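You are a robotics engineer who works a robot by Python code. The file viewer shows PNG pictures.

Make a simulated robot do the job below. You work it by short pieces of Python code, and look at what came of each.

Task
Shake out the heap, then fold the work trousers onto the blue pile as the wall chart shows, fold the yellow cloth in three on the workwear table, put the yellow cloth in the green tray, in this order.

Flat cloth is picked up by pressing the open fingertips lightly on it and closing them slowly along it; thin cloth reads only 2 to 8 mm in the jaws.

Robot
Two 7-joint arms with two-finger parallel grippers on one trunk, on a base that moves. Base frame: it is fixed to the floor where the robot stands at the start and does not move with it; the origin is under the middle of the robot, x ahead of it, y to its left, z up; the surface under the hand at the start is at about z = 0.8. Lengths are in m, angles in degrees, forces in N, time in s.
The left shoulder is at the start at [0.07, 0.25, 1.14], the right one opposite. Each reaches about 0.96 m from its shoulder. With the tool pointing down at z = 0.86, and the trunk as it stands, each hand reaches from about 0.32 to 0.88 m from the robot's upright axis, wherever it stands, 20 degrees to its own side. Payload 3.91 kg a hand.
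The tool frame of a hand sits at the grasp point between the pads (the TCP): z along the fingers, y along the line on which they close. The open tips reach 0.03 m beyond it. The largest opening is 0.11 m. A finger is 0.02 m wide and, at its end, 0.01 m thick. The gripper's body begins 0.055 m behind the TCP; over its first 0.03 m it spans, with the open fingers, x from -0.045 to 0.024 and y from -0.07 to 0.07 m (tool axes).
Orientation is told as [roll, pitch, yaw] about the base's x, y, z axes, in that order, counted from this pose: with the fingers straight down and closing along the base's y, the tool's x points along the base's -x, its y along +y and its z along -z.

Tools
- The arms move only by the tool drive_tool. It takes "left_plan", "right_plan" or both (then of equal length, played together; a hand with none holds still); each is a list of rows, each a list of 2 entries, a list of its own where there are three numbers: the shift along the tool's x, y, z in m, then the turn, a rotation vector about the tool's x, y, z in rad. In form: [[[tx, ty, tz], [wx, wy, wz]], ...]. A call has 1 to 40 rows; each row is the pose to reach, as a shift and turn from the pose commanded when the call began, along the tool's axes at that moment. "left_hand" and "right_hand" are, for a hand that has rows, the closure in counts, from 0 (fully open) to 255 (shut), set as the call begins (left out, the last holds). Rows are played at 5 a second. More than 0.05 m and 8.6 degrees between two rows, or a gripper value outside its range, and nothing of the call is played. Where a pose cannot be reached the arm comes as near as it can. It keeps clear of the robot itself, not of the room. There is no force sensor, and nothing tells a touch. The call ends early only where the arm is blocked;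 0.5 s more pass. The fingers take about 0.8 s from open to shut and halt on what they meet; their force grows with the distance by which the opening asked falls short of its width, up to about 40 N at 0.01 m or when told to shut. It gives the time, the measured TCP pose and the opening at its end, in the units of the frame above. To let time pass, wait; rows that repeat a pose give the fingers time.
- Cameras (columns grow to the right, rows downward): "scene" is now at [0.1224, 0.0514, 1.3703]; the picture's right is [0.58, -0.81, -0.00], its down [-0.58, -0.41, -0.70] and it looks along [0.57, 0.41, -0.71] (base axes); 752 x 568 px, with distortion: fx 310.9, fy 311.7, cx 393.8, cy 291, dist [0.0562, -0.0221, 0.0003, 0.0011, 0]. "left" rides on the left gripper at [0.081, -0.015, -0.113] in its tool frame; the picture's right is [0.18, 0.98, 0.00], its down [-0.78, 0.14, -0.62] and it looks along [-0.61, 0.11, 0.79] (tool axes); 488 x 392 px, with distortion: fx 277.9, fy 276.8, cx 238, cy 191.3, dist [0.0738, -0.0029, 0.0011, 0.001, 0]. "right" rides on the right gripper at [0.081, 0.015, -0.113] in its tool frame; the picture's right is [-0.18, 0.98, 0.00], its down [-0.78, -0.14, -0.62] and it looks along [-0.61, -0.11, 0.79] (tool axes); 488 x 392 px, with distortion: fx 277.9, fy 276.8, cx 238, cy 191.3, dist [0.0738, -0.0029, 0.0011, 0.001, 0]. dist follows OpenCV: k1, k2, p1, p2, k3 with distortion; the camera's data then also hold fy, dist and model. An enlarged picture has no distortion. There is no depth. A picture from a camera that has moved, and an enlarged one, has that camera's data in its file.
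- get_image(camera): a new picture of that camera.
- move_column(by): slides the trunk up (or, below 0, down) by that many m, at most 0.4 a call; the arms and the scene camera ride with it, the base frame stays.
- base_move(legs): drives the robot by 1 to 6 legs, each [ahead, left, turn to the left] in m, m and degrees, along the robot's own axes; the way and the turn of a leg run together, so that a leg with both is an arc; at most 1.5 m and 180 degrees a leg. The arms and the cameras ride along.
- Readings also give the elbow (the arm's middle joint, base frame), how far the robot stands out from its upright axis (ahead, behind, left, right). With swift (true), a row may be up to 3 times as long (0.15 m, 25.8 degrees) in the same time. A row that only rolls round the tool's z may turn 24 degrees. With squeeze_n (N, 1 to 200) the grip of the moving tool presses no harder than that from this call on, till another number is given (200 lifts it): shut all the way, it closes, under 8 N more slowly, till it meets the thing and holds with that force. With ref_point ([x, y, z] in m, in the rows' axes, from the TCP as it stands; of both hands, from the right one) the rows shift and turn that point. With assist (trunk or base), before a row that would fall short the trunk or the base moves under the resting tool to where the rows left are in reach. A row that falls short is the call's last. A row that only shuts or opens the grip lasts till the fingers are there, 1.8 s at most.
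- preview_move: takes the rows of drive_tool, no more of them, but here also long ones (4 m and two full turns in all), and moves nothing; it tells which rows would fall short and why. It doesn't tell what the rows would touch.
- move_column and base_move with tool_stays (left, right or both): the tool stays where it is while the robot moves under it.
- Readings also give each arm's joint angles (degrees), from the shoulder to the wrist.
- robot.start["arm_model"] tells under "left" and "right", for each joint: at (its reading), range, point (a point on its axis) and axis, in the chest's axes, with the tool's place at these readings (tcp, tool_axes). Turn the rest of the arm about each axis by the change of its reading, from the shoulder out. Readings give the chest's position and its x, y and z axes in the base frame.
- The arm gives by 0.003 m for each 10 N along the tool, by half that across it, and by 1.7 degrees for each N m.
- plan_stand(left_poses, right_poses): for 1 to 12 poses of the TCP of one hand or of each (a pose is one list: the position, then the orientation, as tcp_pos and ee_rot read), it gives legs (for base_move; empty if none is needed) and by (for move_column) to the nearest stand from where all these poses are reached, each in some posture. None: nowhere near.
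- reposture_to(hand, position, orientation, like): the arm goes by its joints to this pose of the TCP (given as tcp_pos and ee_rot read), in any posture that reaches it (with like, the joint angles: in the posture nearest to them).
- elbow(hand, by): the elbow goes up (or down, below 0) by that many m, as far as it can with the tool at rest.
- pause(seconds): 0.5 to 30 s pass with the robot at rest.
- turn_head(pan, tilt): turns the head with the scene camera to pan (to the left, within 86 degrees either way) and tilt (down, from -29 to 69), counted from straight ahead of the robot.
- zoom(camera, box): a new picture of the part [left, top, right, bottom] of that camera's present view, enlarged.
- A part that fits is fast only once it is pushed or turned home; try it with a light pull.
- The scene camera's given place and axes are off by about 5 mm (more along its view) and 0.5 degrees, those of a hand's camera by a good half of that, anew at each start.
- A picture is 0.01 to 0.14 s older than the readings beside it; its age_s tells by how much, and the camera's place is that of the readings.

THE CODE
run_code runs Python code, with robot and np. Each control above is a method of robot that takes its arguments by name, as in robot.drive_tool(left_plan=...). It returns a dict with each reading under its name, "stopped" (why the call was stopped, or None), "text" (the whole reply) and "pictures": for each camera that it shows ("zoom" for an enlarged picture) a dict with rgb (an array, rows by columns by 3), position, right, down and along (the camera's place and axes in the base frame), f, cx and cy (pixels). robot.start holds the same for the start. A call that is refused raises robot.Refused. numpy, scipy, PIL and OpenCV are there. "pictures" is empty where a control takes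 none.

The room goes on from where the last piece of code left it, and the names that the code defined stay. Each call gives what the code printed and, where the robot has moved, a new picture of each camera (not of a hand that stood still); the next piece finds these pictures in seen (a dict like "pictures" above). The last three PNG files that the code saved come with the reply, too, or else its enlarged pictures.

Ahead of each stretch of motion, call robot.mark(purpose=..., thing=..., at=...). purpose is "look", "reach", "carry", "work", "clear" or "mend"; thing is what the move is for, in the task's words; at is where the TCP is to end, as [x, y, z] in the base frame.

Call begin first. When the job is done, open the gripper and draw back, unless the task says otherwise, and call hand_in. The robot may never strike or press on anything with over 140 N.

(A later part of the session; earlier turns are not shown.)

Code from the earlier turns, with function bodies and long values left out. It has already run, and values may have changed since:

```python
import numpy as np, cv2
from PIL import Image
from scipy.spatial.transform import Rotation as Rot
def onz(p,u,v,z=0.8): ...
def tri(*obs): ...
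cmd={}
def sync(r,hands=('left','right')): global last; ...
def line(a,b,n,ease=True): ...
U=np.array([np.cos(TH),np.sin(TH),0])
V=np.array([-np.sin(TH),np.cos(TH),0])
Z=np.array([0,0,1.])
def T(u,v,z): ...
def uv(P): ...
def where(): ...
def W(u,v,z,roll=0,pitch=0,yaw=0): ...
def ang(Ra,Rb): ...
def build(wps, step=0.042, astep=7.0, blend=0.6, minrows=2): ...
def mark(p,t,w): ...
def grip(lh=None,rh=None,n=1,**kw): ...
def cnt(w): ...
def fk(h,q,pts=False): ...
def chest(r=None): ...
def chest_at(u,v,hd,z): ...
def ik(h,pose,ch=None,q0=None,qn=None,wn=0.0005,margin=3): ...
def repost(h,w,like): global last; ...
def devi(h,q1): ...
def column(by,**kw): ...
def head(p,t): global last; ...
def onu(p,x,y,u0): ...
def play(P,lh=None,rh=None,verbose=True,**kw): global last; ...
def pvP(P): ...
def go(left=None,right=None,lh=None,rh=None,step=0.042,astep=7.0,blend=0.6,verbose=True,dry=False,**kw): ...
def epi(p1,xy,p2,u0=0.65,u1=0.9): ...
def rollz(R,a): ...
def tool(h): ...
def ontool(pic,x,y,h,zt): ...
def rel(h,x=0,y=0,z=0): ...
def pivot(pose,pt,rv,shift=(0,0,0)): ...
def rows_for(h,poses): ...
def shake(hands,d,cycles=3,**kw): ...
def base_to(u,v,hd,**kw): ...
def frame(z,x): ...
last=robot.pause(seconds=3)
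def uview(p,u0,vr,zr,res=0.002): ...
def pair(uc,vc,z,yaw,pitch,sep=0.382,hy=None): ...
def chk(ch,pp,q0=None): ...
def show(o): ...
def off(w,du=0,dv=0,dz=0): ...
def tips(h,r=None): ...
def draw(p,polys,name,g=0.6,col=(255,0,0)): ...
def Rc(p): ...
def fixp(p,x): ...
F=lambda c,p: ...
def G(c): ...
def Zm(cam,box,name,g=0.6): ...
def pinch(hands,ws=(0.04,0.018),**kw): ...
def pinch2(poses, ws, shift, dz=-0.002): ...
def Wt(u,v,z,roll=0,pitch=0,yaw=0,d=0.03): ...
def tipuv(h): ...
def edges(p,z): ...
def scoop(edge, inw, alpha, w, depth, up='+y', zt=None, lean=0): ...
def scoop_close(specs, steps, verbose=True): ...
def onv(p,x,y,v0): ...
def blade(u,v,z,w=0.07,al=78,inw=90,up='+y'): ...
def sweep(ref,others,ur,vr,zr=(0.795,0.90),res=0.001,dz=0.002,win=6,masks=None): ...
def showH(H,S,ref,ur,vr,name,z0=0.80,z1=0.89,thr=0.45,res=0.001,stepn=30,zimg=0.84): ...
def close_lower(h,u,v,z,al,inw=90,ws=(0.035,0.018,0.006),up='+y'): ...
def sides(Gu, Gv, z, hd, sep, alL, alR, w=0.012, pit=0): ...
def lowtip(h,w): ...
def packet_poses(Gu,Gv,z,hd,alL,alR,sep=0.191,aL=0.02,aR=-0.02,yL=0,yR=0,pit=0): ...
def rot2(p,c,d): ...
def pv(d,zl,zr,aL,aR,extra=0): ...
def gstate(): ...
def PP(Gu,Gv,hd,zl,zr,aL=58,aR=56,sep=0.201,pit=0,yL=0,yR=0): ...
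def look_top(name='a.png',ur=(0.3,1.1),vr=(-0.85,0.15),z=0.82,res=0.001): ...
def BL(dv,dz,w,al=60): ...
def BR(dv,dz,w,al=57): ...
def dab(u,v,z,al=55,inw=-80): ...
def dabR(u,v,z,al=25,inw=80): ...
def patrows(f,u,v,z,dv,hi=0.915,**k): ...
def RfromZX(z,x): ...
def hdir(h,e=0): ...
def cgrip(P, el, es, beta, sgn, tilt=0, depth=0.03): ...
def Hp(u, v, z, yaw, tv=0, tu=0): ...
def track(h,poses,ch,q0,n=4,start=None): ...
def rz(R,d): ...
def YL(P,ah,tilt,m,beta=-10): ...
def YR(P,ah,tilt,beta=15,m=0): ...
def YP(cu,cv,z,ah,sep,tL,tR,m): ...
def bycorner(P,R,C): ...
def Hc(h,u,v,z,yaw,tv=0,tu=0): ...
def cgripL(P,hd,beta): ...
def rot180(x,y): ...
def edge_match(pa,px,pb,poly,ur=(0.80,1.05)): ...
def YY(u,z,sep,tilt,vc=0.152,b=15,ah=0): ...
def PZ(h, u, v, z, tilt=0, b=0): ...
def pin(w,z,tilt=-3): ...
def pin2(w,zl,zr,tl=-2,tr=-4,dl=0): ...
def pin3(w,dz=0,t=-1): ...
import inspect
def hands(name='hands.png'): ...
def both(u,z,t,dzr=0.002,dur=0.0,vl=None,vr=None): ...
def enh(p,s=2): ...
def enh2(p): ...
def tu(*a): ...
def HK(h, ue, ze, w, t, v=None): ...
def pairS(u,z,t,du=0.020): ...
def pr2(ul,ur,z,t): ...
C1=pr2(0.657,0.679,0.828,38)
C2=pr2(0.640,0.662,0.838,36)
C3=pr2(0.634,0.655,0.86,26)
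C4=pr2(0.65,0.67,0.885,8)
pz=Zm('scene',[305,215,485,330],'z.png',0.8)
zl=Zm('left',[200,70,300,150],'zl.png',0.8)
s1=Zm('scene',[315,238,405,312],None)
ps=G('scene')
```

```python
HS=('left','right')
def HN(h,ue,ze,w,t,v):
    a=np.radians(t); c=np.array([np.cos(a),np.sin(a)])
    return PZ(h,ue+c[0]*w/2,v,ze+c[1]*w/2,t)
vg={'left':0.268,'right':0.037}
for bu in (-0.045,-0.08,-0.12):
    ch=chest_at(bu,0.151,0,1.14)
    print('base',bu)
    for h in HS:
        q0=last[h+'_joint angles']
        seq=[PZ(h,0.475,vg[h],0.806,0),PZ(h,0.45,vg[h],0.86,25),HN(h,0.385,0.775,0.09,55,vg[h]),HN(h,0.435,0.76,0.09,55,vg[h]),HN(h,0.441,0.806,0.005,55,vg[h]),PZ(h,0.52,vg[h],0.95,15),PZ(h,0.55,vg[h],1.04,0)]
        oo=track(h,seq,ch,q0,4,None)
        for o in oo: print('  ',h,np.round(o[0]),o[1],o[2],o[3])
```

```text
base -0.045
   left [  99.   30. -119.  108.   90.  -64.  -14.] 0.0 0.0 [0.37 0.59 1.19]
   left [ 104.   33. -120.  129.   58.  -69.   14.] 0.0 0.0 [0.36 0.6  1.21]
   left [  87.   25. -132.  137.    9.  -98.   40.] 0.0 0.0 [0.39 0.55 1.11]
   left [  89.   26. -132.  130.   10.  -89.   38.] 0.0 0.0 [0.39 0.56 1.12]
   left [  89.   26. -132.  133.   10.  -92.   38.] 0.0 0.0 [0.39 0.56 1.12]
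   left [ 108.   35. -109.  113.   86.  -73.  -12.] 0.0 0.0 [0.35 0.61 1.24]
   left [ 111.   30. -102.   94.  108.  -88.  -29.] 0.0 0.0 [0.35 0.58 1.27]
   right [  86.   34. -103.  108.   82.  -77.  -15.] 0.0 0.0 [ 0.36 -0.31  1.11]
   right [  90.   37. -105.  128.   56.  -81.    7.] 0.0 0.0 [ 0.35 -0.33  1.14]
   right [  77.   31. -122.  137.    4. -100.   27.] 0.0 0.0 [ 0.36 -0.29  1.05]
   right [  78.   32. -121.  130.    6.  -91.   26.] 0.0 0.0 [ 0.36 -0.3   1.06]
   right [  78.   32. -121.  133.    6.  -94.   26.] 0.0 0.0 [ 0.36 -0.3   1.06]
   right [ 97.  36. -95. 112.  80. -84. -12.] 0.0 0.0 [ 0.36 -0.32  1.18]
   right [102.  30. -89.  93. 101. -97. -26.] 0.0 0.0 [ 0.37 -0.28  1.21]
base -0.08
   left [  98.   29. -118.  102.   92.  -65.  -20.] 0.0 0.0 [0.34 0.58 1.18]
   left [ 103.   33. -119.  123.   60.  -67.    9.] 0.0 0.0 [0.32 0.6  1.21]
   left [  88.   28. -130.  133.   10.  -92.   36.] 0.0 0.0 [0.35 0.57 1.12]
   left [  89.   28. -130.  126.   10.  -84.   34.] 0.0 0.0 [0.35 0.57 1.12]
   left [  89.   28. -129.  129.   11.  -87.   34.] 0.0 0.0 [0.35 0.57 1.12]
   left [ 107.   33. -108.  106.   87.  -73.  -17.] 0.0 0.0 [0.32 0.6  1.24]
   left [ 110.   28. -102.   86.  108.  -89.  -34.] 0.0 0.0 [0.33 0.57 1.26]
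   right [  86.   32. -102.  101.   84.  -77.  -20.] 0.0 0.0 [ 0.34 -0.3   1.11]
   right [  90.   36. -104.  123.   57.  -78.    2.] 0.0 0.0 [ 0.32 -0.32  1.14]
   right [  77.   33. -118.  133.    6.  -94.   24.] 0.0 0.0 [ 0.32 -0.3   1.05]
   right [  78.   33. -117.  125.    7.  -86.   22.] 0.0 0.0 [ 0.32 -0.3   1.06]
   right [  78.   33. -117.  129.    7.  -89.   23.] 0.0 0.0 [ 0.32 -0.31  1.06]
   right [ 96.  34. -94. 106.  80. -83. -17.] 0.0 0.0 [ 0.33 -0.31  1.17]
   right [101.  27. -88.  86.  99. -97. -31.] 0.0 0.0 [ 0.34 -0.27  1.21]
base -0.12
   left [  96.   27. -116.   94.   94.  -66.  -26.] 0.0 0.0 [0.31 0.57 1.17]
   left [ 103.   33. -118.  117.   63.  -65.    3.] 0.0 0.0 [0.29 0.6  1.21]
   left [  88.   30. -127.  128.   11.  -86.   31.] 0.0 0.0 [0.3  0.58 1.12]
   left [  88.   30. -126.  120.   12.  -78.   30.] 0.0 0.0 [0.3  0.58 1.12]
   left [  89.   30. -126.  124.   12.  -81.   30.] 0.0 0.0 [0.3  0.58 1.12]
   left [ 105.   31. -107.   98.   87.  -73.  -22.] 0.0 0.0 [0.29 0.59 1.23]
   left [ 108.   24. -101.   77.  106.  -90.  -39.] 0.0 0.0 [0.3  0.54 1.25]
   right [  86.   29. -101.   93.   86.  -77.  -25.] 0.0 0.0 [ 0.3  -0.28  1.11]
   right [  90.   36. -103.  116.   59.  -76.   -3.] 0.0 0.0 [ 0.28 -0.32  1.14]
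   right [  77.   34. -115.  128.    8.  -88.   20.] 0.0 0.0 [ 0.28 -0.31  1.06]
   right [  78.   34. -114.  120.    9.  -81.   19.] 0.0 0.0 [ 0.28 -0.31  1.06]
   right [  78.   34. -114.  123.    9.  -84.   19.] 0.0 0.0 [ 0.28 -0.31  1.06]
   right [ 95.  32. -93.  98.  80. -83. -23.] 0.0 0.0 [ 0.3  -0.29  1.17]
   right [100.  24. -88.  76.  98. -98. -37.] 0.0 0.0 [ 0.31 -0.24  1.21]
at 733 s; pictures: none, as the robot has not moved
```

```python
def PY(h,u,v,z,tilt,yaw):
    R=Rot.from_euler('z',yaw,degrees=True).as_matrix()@PZ(h,0,0,0,tilt)[1]
    return (T(u,v,z)-R[:,2]*0.03,R)
def PP(u,v,z,tilt,yaw,d=0.231):
    s=np.array([-np.sin(np.radians(yaw)),np.cos(np.radians(yaw))])*d/2
    return {'left':PY('left',u+s[0],v+s[1],z,tilt,yaw),'right':PY('right',u-s[0],v-s[1],z,tilt,yaw)}
qs={}
ch=chest_at(-0.05,0.151,0,1.14)
for h in HS:
    qs[h]=track(h,[PZ(h,0.475,vg[h],0.806,0),PZ(h,0.55,vg[h],1.04,0)],ch,last[h+'_joint angles'],4)[-1][0]
for (bu,bv,hd) in ((0.10,0.55,0),(0.08,0.50,15),(0.04,0.42,30),(0.08,0.36,40),(0.05,0.3,45)):
    ch=chest_at(bu,bv,hd,1.14); print('base',bu,bv,hd)
    a=np.radians(hd)
    seq=[PP(bu+0.6*np.cos(a),bv+0.6*np.sin(a),1.04,0,hd),PP(0.665,0.75,1.0,0,90),PP(0.665,0.75,0.925,0,90),PP(0.665,0.655,0.82,28,90),PP(0.665,0.62,0.90,15,90)]
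    for h in HS:
        for o in track(h,[s[h] for s in seq],ch,qs[h],6): print('  ',h,np.round(o[0]),o[1],o[2],o[3])
```

```text
base 0.1 0.55 0
   left [ 114.   29. -106.   92.  111.  -85.  -30.] 0.0 0.0 [0.5  0.97 1.28]
   left [ 127.   47. -120.  125.  110.  -75.   68.] 0.0 0.0 [0.4  1.08 1.31]
   left [ 120.   46. -125.  126.  100.  -68.   72.] 0.0 0.0 [0.42 1.07 1.28]
   left [ 107.    8. -129.  110.   98.  -78.   93.] 0.0 0.0 [0.55 0.84 1.25]
   left [ 114.   16. -120.  115.  103.  -76.   90.] 0.0 0.0 [0.53 0.89 1.29]
   right [103.  30. -91.  92. 102. -95. -27.] 0.0 0.0 [0.51 0.12 1.22]
   right [  94.  -20.  -80.   32.   84.  -96. -126.] 0.017 2.7 [0.53 0.45 1.17]
   right [  87.  -20.  -81.   32.   80.  -92. -126.] 0.0155 2.2 [0.54 0.45 1.13]
   right [  69.    7.  -73.   63.   83.  -71. -130.] 0.0 0.0 [0.54 0.27 1.  ]
   right [  79.    7.  -76.   66.   83.  -85. -124.] 0.0 0.0 [0.56 0.27 1.07]
base 0.08 0.5 15
   left [ 114.   29. -106.   92.  111.  -85.  -30.] 0.0 0.0 [0.35 1.01 1.28]
   left [ 121.   32. -117.  110.  113.  -74.   53.] 0.0 0.0 [0.32 1.02 1.32]
   left [ 116.   31. -121.  111.  106.  -67.   56.] 0.0 0.0 [0.34 1.02 1.28]
   left [ 108.   -3. -129.  100.   98.  -77.   79.] 0.0 0.0 [0.46 0.82 1.25]
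   left [ 113.    5. -119.  104.  105.  -75.   74.] 0.0 0.0 [0.43 0.87 1.29]
   right [103.  30. -91.  92. 102. -95. -27.] 0.0 0.0 [0.59 0.19 1.22]
   right [  97.   -8.  -92.   34.   96.  -94. -122.] 0.0 0.0 [0.57 0.45 1.19]
   right [  91.   -7.  -94.   36.   94.  -89. -121.] 0.0 0.0 [0.57 0.44 1.15]
   right [  76.   24.  -87.   72.   93.  -60. -121.] 0.0 0.0 [0.6  0.23 1.05]
   right [  87.   23.  -89.   74.   94.  -75. -116.] 0.0 0.0 [0.61 0.24 1.12]
base 0.04 0.42 30
   left [ 114.   29. -106.   92.  111.  -85.  -30.] 0.0 0.0 [0.17 0.99 1.28]
   left [ 114.   17. -113.   87.  115.  -77.   32.] 0.0 0.0 [0.23 0.93 1.3 ]
   left [ 109.   16. -116.   88.  110.  -71.   34.] 0.0 0.0 [0.25 0.93 1.26]
   left [ 105.  -12. -128.   84.   97.  -76.   59.] 0.0 0.0 [0.35 0.77 1.23]
   left [ 110.   -5. -118.   87.  105.  -75.   54.] 0.0 0.0 [0.32 0.81 1.27]
   right [103.  30. -91.  92. 102. -95. -27.] 0.0 0.0 [0.62 0.25 1.22]
   right [  96.   -2.  -93.   23.   95.  -95. -125.] 0.0 0.0 [0.55 0.46 1.19]
   right [  91.   -0.  -94.   26.   94.  -89. -124.] 0.0 0.0 [0.56 0.45 1.15]
   right [  77.   34.  -87.   70.   94.  -57. -118.] 0.0 0.0 [0.62 0.22 1.06]
   right [  87.   34.  -90.   72.   94.  -74. -113.] 0.0 0.0 [0.62 0.23 1.12]
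base 0.08 0.36 40
   left [ 114.   29. -106.   92.  111.  -85.  -30.] 0.0 0.0 [0.11 0.94 1.28]
   left [ 113.   12. -111.   83.  115.  -78.   24.] 0.0 0.0 [0.21 0.88 1.29]
   left [ 108.   12. -115.   84.  111.  -72.   25.] 0.0 0.0 [0.22 0.88 1.25]
   left [ 106.  -14. -128.   86.   94.  -74.   55.] 0.0 0.0 [0.33 0.75 1.24]
   left [ 111.   -7. -117.   89.  103.  -74.   48.] 0.0 0.0 [0.3  0.78 1.27]
   right [103.  30. -91.  92. 102. -95. -27.] 0.0 0.0 [0.68 0.29 1.22]
   right [  97.   12.  -93.   42.   96.  -94. -110.] 0.0 0.0 [0.64 0.41 1.19]
   right [  92.   13.  -94.   44.   94.  -89. -109.] 0.0 0.0 [0.64 0.41 1.15]
   right [  77.   44.  -89.   82.   89.  -54. -104.] 0.0 0.0 [0.69 0.2  1.07]
   right [  88.   44.  -90.   83.   91.  -73. -101.] 0.0 0.0 [0.69 0.2  1.13]
base 0.05 0.3 45
   left [ 114.   29. -106.   92.  111.  -85.  -30.] 0.0 0.0 [0.03 0.88 1.28]
   left [ 109.    4. -110.   65.  115.  -82.   10.] 0.0 0.0 [0.18 0.8  1.26]
   left [ 103.    4. -113.   66.  112.  -76.   12.] 0.0 0.0 [0.19 0.8  1.23]
   left [ 103.  -16. -128.   74.   93.  -73.   42.] 0.0 0.0 [0.27 0.7  1.21]
   left [ 108.  -10. -117.   76.  103.  -75.   36.] 0.0 0.0 [0.25 0.73 1.25]
   right [103.  30. -91.  92. 102. -95. -27.] 0.0 0.0 [0.65 0.29 1.22]
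   right [  96.   -0.  -94.    7.   95.  -95. -127.] 0.0024 0.3 [0.54 0.47 1.18]
   right [  91.    1.  -94.   11.   94.  -90. -125.] 0.0 0.0 [0.55 0.46 1.14]
   right [  77.   42.  -88.   72.   92.  -54. -108.] 0.0 0.0 [0.67 0.2  1.07]
   right [  88.   42.  -90.   73.   92.  -73. -104.] 0.0 0.0 [0.67 0.21 1.13]
at 733 s; pictures: none, as the robot has not moved
```

```python
robot.pause(seconds=1.0)
p0={'left':PZ('left',0.703,0.278,0.835,0),'right':PZ('right',0.723,0.037,0.838,0)}
p1={'left':PZ('left',0.705,0.277,0.8035,0),'right':PZ('right',0.725,0.038,0.806,0)}
mark('reach','yellow cloth',p1['right'])
play({h:line(cmd[h],p0[h],3,False)+line(p0[h],p1[h],4,True) for h in p0})
pl,pr=hands()
pz=Zm('scene',[305,215,485,330],'z.png',0.8)
```

```text
base uv [0.1706 0.1513] hd -0.1 chest z 1.1416
  left uvz [0.7042 0.2776 0.8342] rpy(table) [ -0.2   0.1 -90. ] w 0.0139 q [99.4, 30.6, -119.8, 106.8, 90.8, -63.8, -15.9]
  right uvz [0.7244 0.0377 0.8359] rpy(table) [-0.1  0.  90.1] w 0.0131 q [86.9, 32.6, -103.2, 102.7, 83.7, -76.0, -18.8]
  err {'left': [-0.0008, 0.0006, 0.0007], 'right': [-0.0006, -0.0003, -0.0001]} t 735.5
at 736 s; pictures: scene, right, left, hands.png, z.png
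```

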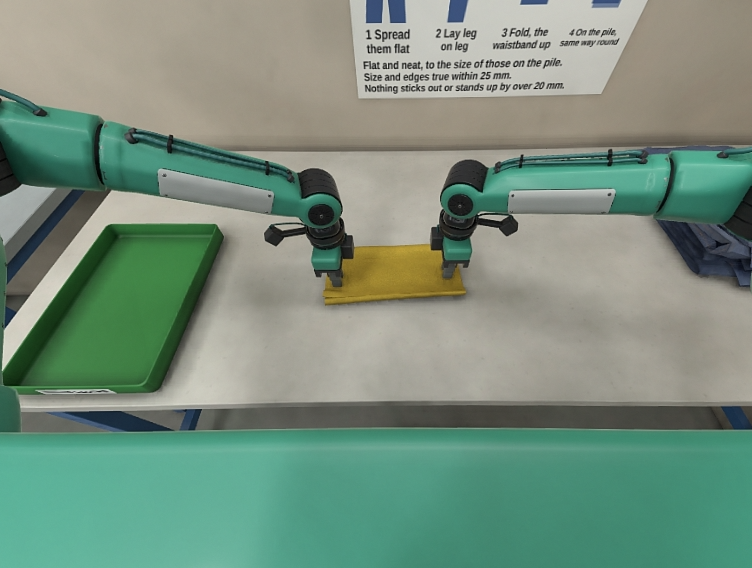

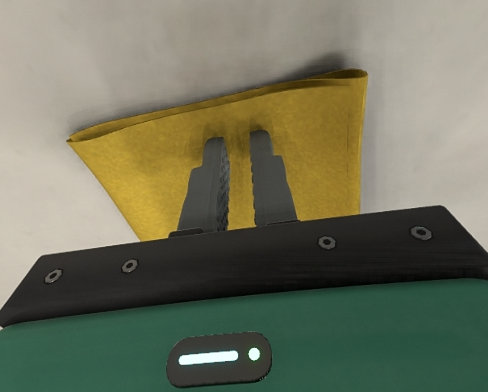

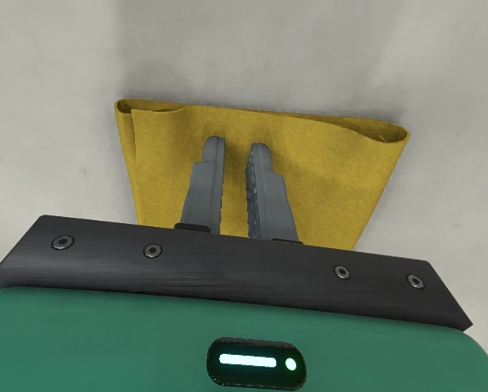

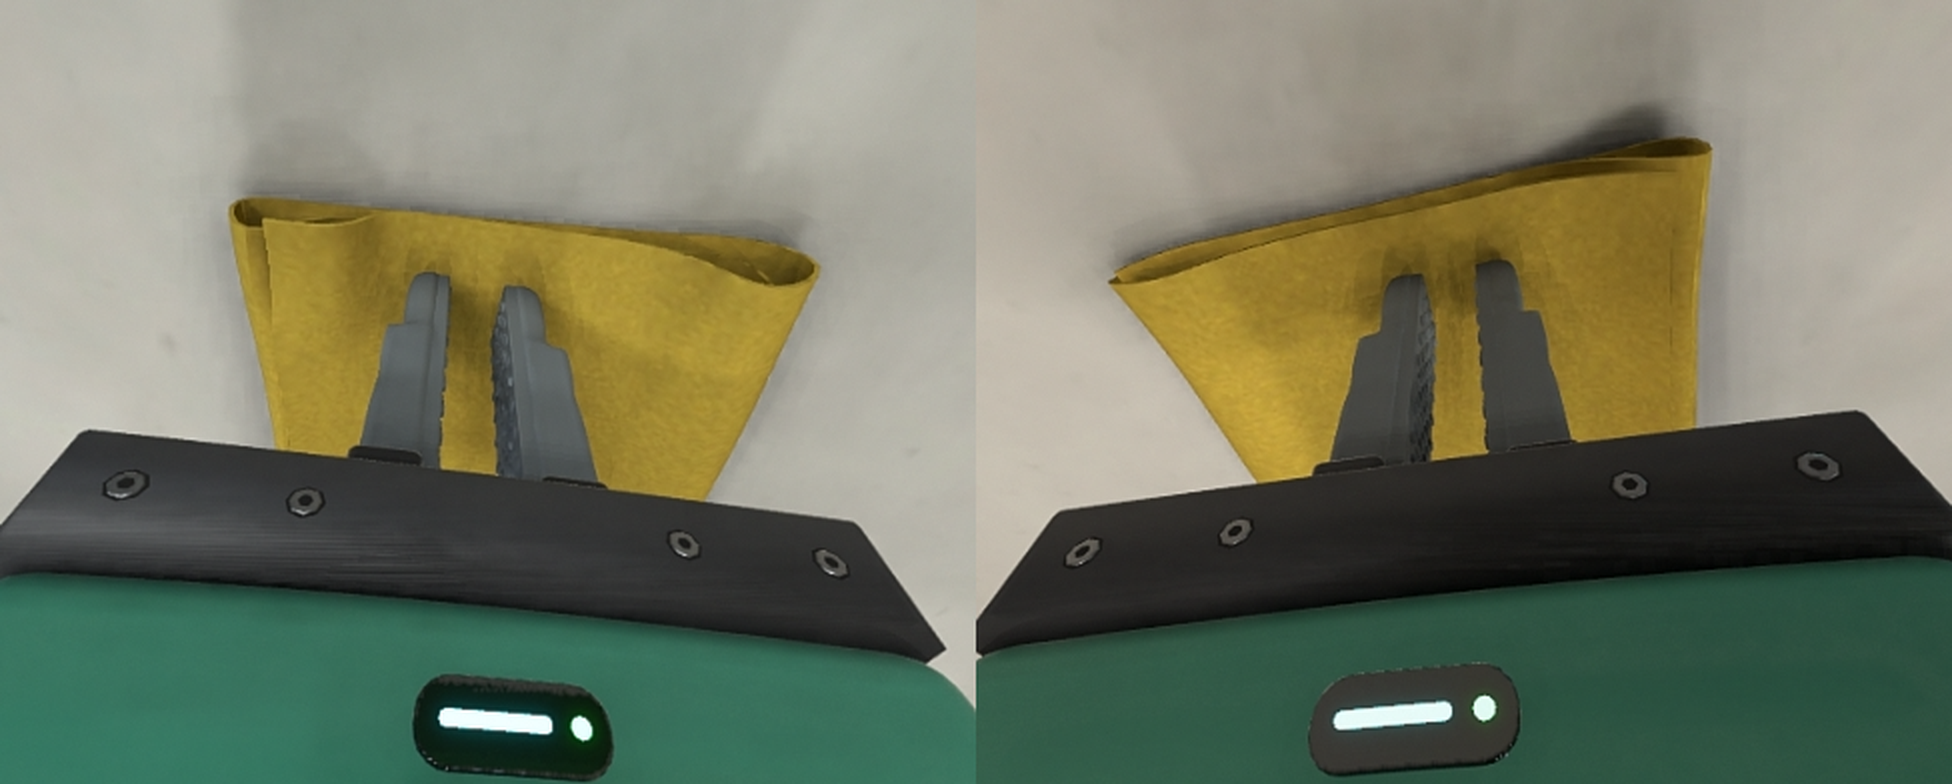

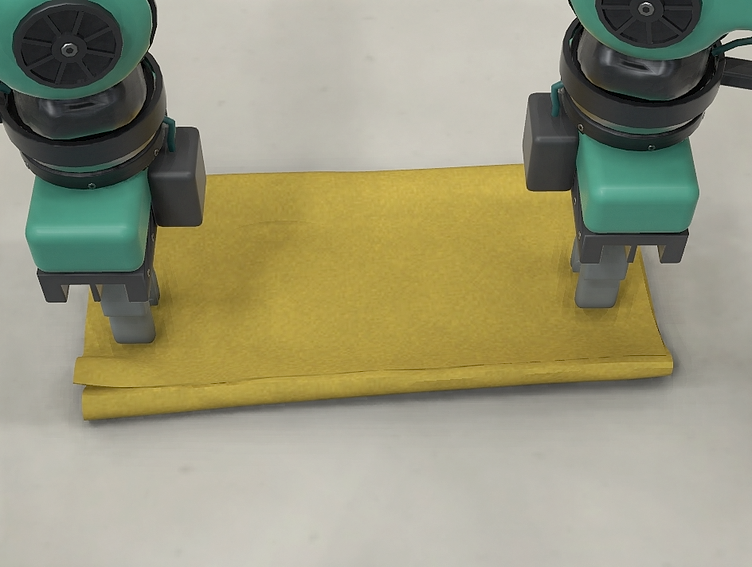

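```python
p2={'left':PY('left',0.692,0.2765,0.803,0,-4.5),'right':PY('right',0.692,0.0367,0.8045,0,-4.5)}
mark('carry','yellow cloth',p2['right'])
play({h:line(cmd[h],p2[h],5,True) for h in p0})
pl,pr=hands()
pz=Zm('scene',[305,225,485,340],'z.png',0.8)
```

```text
base uv [0.1706 0.1513] hd -0.1 chest z 1.1416
  left uvz [0.6926 0.2758 0.8351] rpy(table) [ -0.1   0.  -94.5] w 0.0139 q [99.5, 30.8, -119.8, 108.9, 89.7, -63.9, -18.4]
  right uvz [0.693  0.0355 0.8343] rpy(table) [-0.3  0.  85.3] w 0.0131 q [86.4, 34.4, -103.4, 108.7, 81.6, -76.3, -9.7]
  err {'left': [0.0006, -0.0007, 0.0021], 'right': [0.001, -0.0012, -0.0002]} t 737.0
at 737 s; pictures: scene, right, left, hands.png, z.png
```

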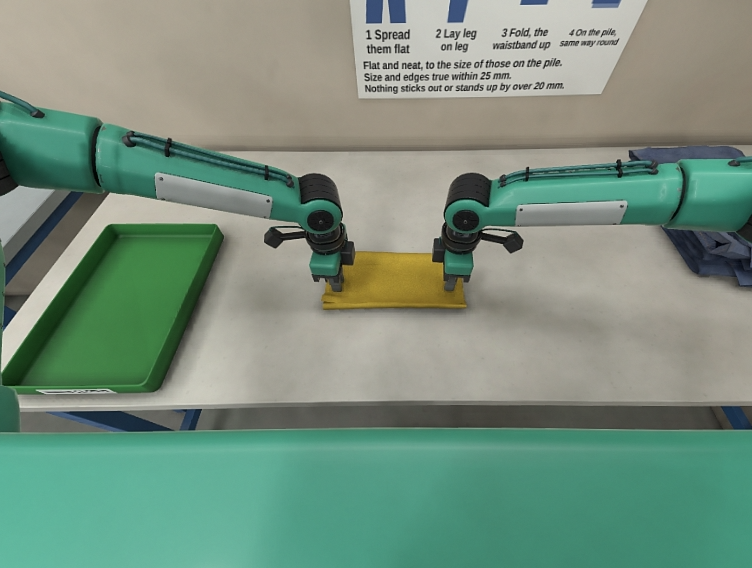

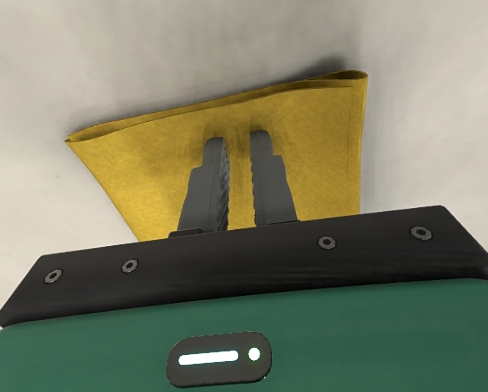

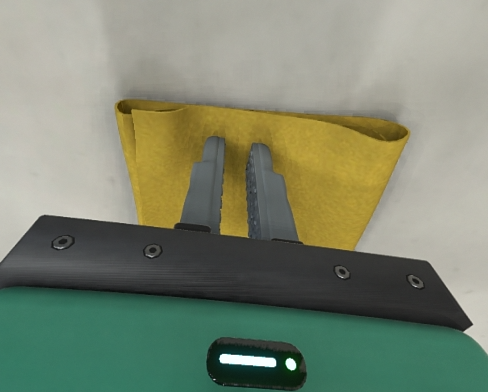

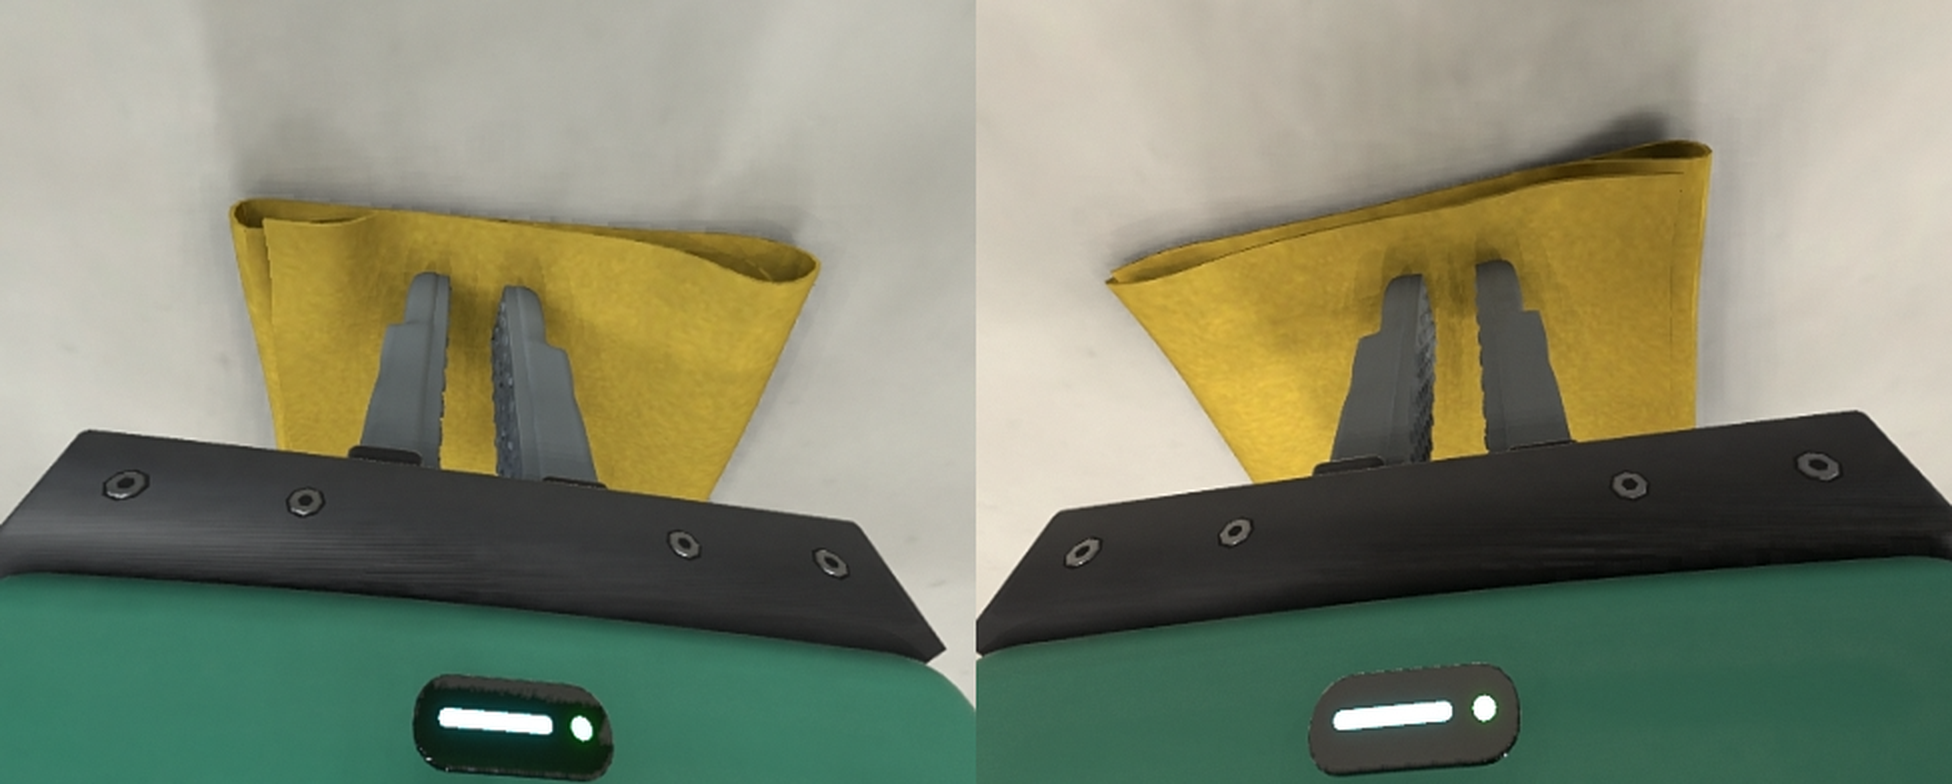

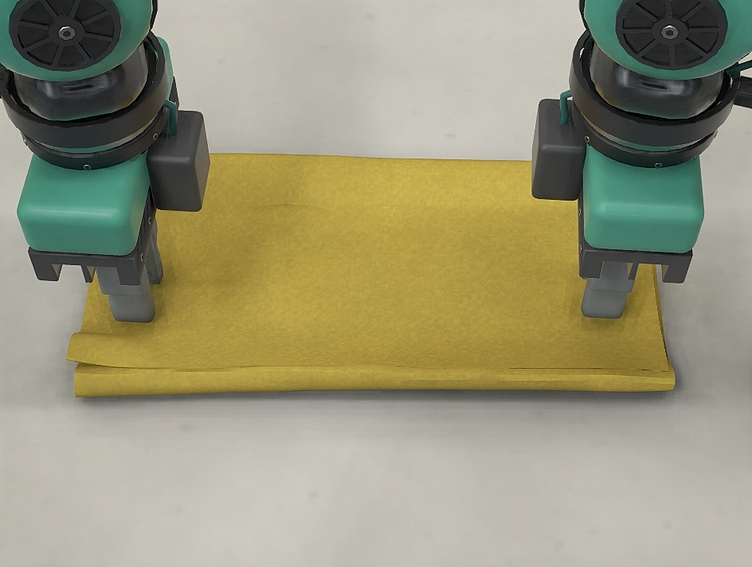

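```python
print([uv(onz(pz,x,y,0.809)).round(4) for x,y in((76,396),(370,390),(675,388))])
mark('carry','yellow cloth',T(0.478,0.037,0.834))
c0={h:cmd[h] for h in HS}
r=robot.base_move(legs=[[-0.214,0,0]]); sync(r); where()
pl,pr=hands()
pz=Zm('scene',[305,225,485,340],'z.png',0.8)
```

```text
[array([0.6284, 0.2995, 0.809 ]), array([0.6309, 0.1556, 0.809 ]), array([0.6309, 0.006 , 0.809 ])]
base uv [-0.0467  0.1554] hd -0.2 chest z 1.1413
  left uvz [0.4786 0.2756 0.8336] rpy(table) [ -0.1   0.  -94.5] w 0.0139 q [99.5, 30.8, -119.8, 108.9, 89.8, -63.9, -18.4]
  right uvz [0.4782 0.0358 0.835 ] rpy(table) [ 0.   0.  85.1] w 0.0131 q [86.4, 34.3, -103.3, 108.5, 81.8, -76.4, -9.9]
at 752 s; pictures: scene, right, left, hands.png, z.png
```

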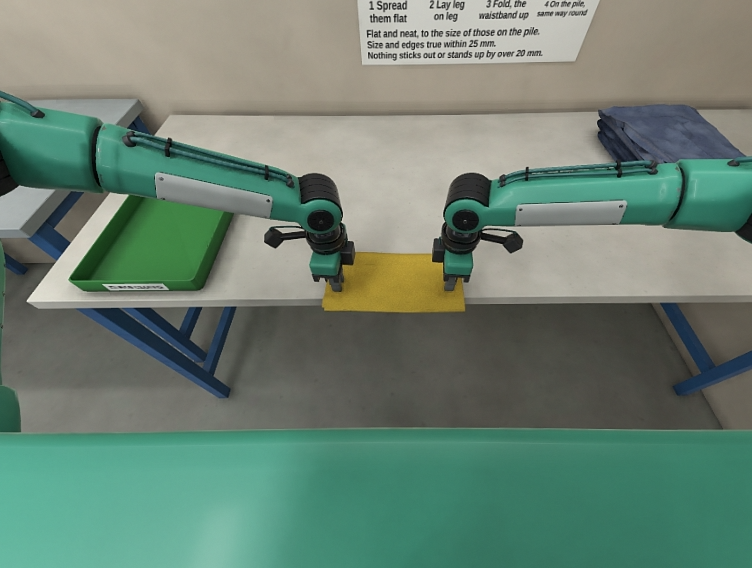

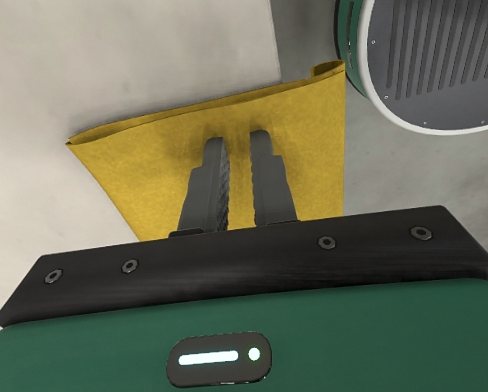

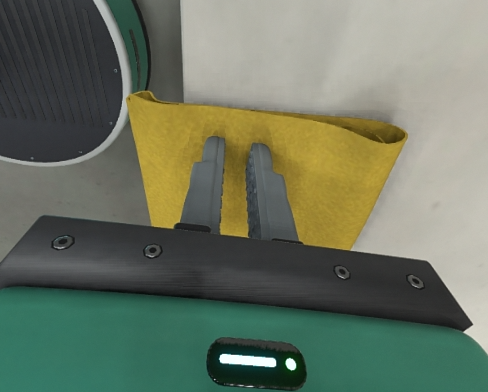

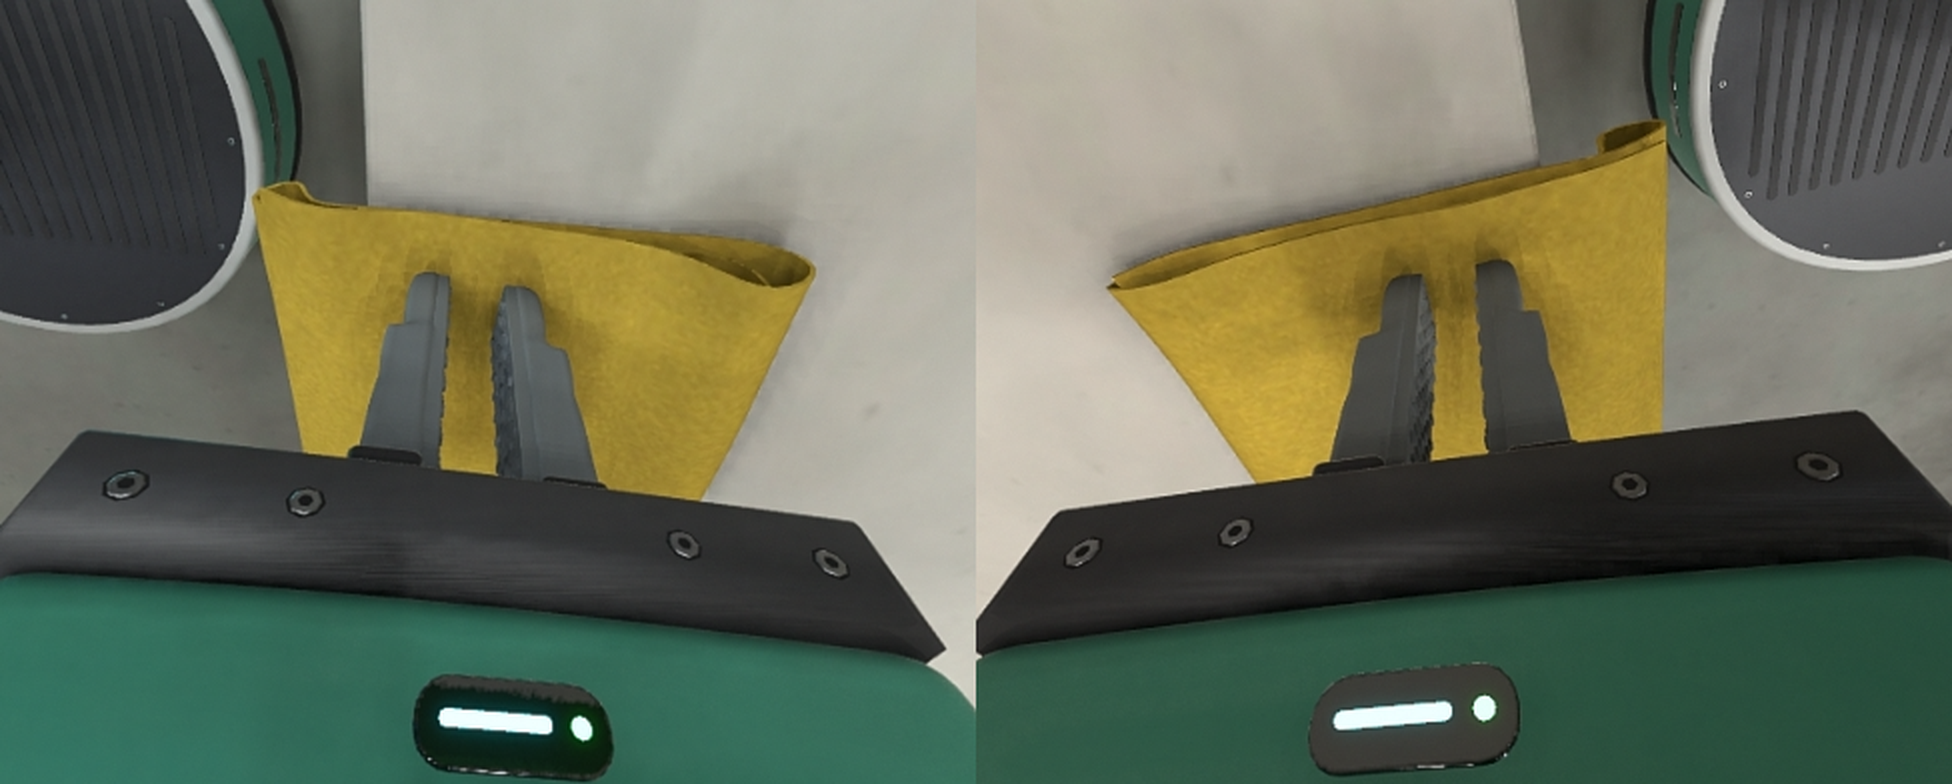

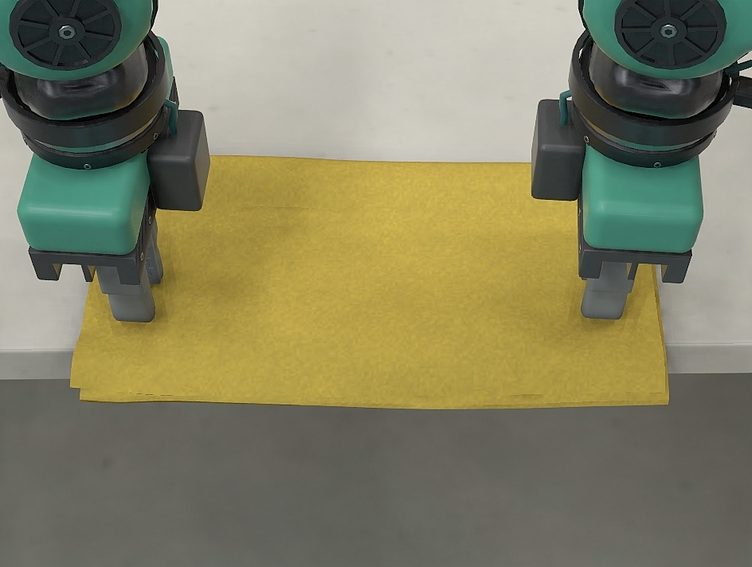

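```python
zl=Zm('left',[110,60,210,140],None,0.8); zr=Zm('right',[262,35,362,115],None,0.8)
Image.fromarray(np.hstack([zl['rgb'],zr['rgb']])).resize((1952,784),Image.LANCZOS).save('a.png')
print('edge L',uv(onz(pl,184,100,0.80)).round(4),uv(onz(pl,181,10,0.80)).round(4),'edge R',uv(onz(pr,281,80,0.80)).round(4),uv(onz(pr,271,10,0.80)).round(4))
print('edge scene',[uv(onz(pz,x,y,0.80)).round(4) for x,y in((40,351),(710,345))],[np.round(onu(pz,x,y,0.445),4) for x,y in((40,379),(710,373))])
for nm,a,b in (('L nose',(pl,127,97),(pz,80,401)),('L top corner',(pl,128,101),(pz,70,387)),('R nose',(pr,345,62),(pz,668,404))):
    o=tri(a,b); print(nm,uv(o[0]).round(4),np.round(o[1],4))
print([np.round(onv(pl,x,y,0.299),4) for x,y in((127,97),(135,92),(150,91),(153,99))])
print([np.round(onv(pr,x,y,0.005),4) for x,y in((345,62),(338,60),(312,67),(311,76))])
```

```text
edge L [0.4469 0.3014 0.8   ] [0.4467 0.3406 0.8   ] edge R [0.4471 0.0054 0.8   ] [ 0.4469 -0.0242  0.8   ]
edge scene [array([0.447 , 0.3234, 0.8   ]), array([ 0.4479, -0.018 ,  0.8   ])] [array([0.445 , 0.3281, 0.7764]), array([ 0.445 , -0.0222,  0.7778])]
L nose [0.4173 0.2995 0.7996] [0. 0.]
L top corner [0.4203 0.3022 0.8091] [0.001 0.001]
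R nose [0.4154 0.0069 0.796 ] [0.0002 0.0002]
[array([0.4169, 0.299 , 0.7983]), array([0.4186, 0.299 , 0.7898]), array([0.4257, 0.299 , 0.7857]), array([0.4299, 0.299 , 0.797 ])]
[array([0.4169, 0.005 , 0.8015]), array([0.4185, 0.005 , 0.7958]), array([0.4308, 0.005 , 0.795 ]), array([0.4338, 0.005 , 0.8074])]
at 752 s; pictures: a.png
```

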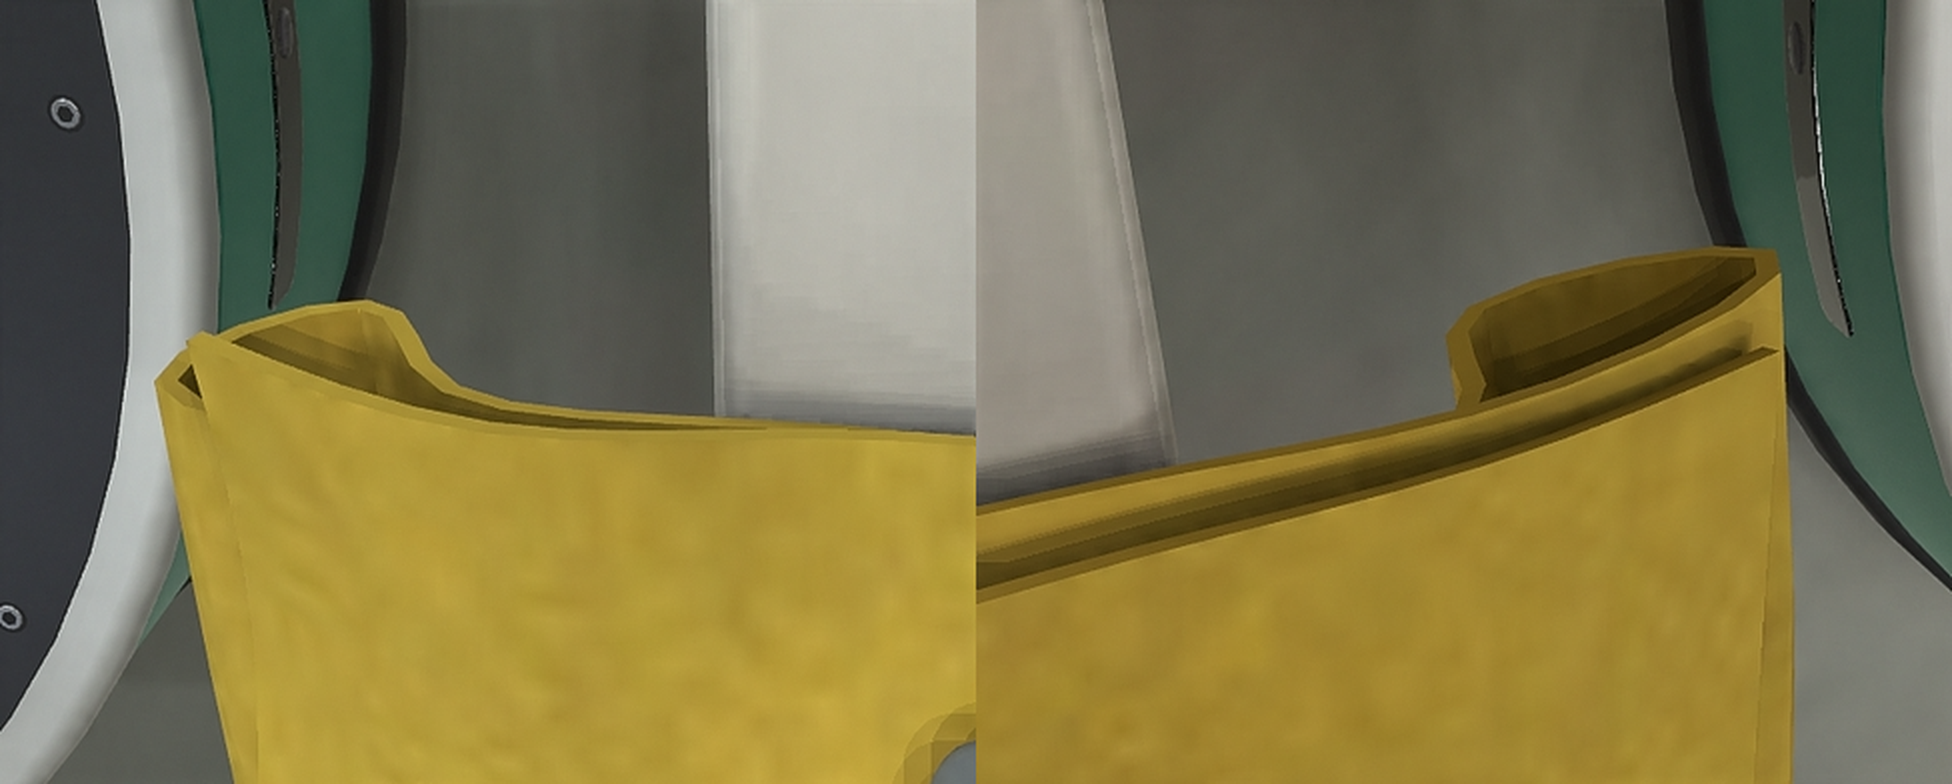

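```python
TL=57; wO=0.08
s0={'left':PY('left',0.4725,0.2756,0.803,0,-4.5),'right':PY('right',0.472,0.0358,0.8045,0,-4.5)}
s1_={'left':PY('left',0.4725,0.2756,0.822,0,-4.5),'right':PY('right',0.472,0.0358,0.824,0,-4.5)}
mark('carry','yellow cloth',s0['right'])
play({h:line(cmd[h],s0[h],2,False)+[s0[h]]+line(s0[h],s1_[h],1,False) for h in HS},verbose=False)
wp={h:[PZ(h,0.455,vg[h],0.86,15),HN(h,0.388,0.822,wO,45,vg[h]),HN(h,0.388,0.772,wO,TL,vg[h])] for h in HS}
mark('reach','yellow cloth',wp['right'][-1])
go(left=wp['left'],right=wp['right'],lh=cnt(wO),rh=cnt(wO),step=0.03)
pl,pr=hands()
```

```text
base uv [-0.0467  0.1554] hd -0.2 chest z 1.1414
  left uvz [0.3843 0.269  0.8233] rpy(table) [ 56.9   0.  -90.1] w 0.0796 q [86.7, 21.9, -134.9, 136.9, 7.0, -101.3, 42.7]
  right uvz [0.384  0.0359 0.8214] rpy(table) [-57.    0.1  90. ] w 0.0798 q [77.1, 29.5, -125.5, 137.0, 0.4, -101.7, 30.4]
  err {'left': [-0.0003, 0.001, 0.0014], 'right': [-0.0006, -0.0011, -0.0005]} t 755.6
at 756 s; pictures: scene, right, left, hands.png
```

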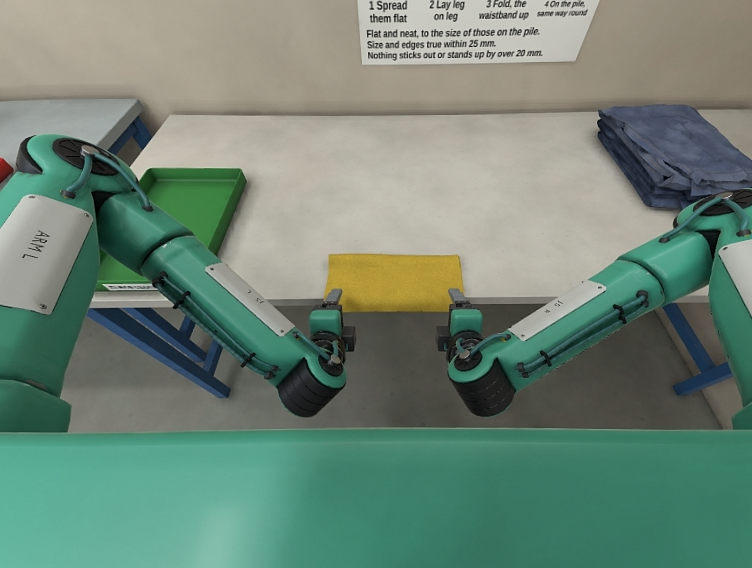

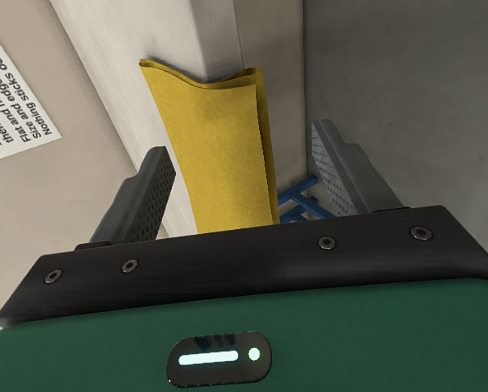

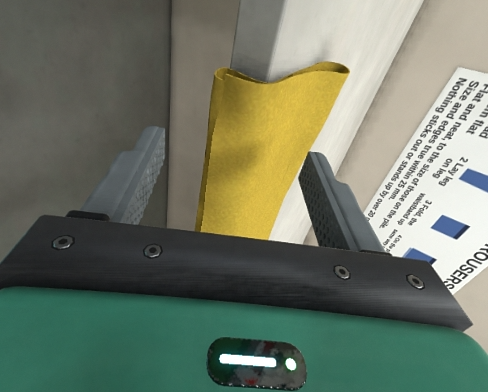

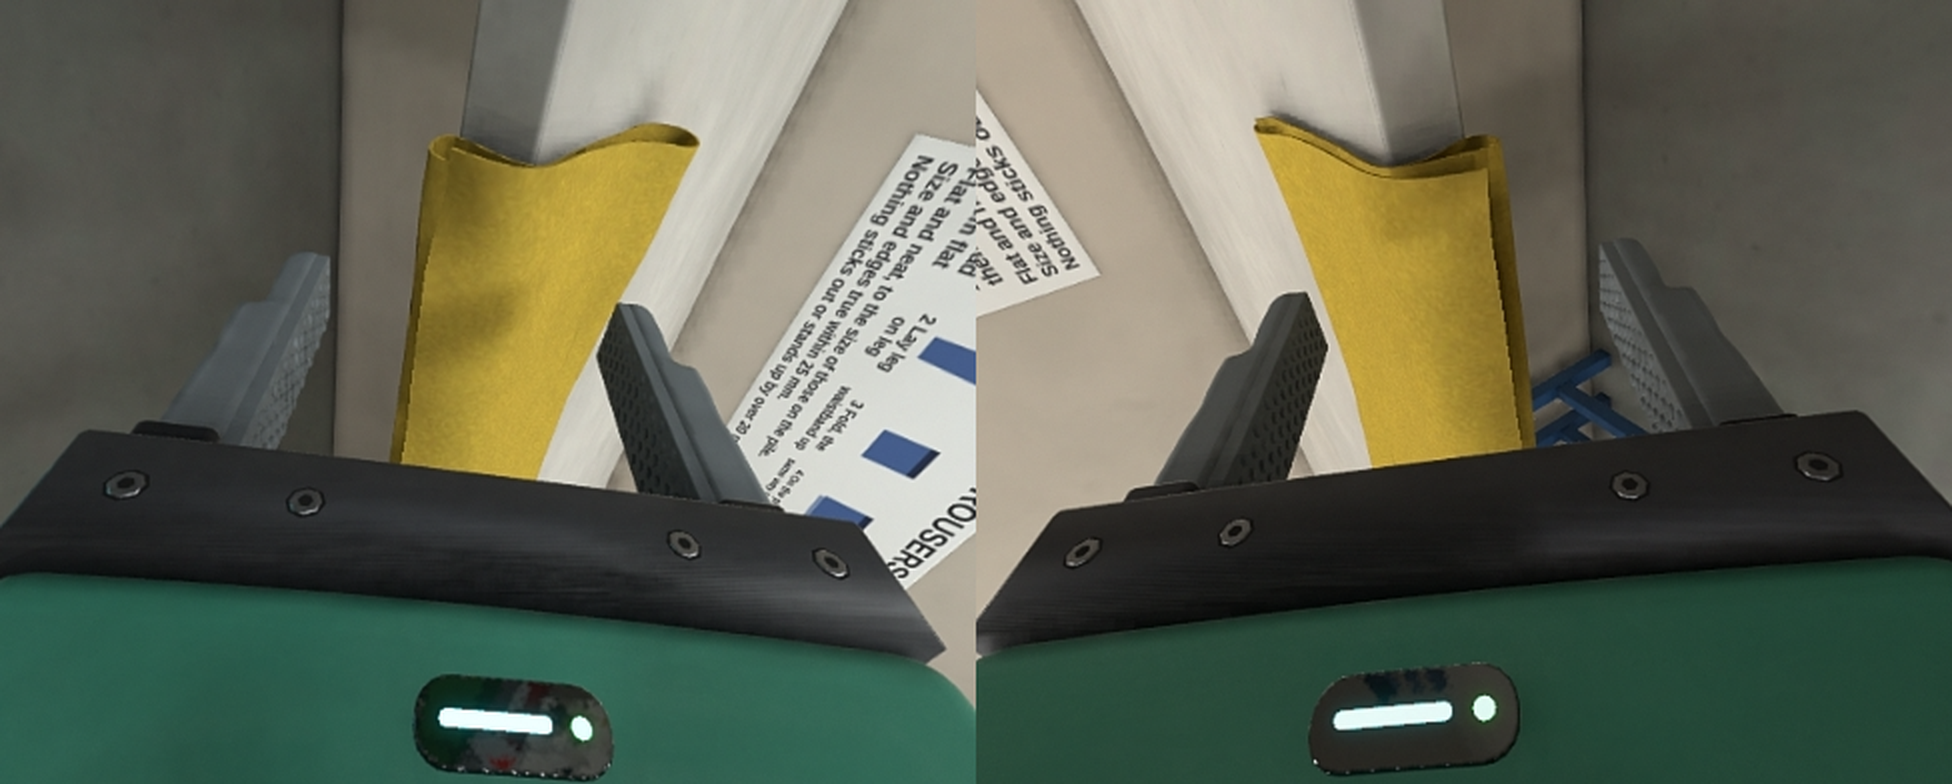

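```python
zl=Zm('left',[195,45,295,125],None,0.8); zr=Zm('right',[185,45,285,125],None,0.8)
Image.fromarray(np.hstack([zl['rgb'],zr['rgb']])).resize((1952,784),Image.LANCZOS).save('a.png')
print([np.round(onv(pl,x,y,0.299),4)[[0,2]] for x,y in((214,76),(220,68),(230,68),(268,82))])
print([np.round(onv(pr,x,y,0.006),4)[[0,2]] for x,y in((263,70),(256,67),(243,69),(209,83))])
print('table edge',np.round(onz(pl,273,50,0.80)@np.array([U,V,Z]).T,4),np.round(uv(onz(pr,203,50,0.80)),4))
```

```text
[array([0.4296, 0.7733]), array([0.4475, 0.7649]), array([0.4551, 0.7679]), array([0.4557, 0.7975])]
[array([0.4312, 0.7663]), array([0.441 , 0.7644]), array([0.4466, 0.7708]), array([0.4448, 0.7973])]
table edge [0.4463 0.319  0.8   ] [ 0.4364 -0.0135  0.8   ]
at 756 s; pictures: a.png
```

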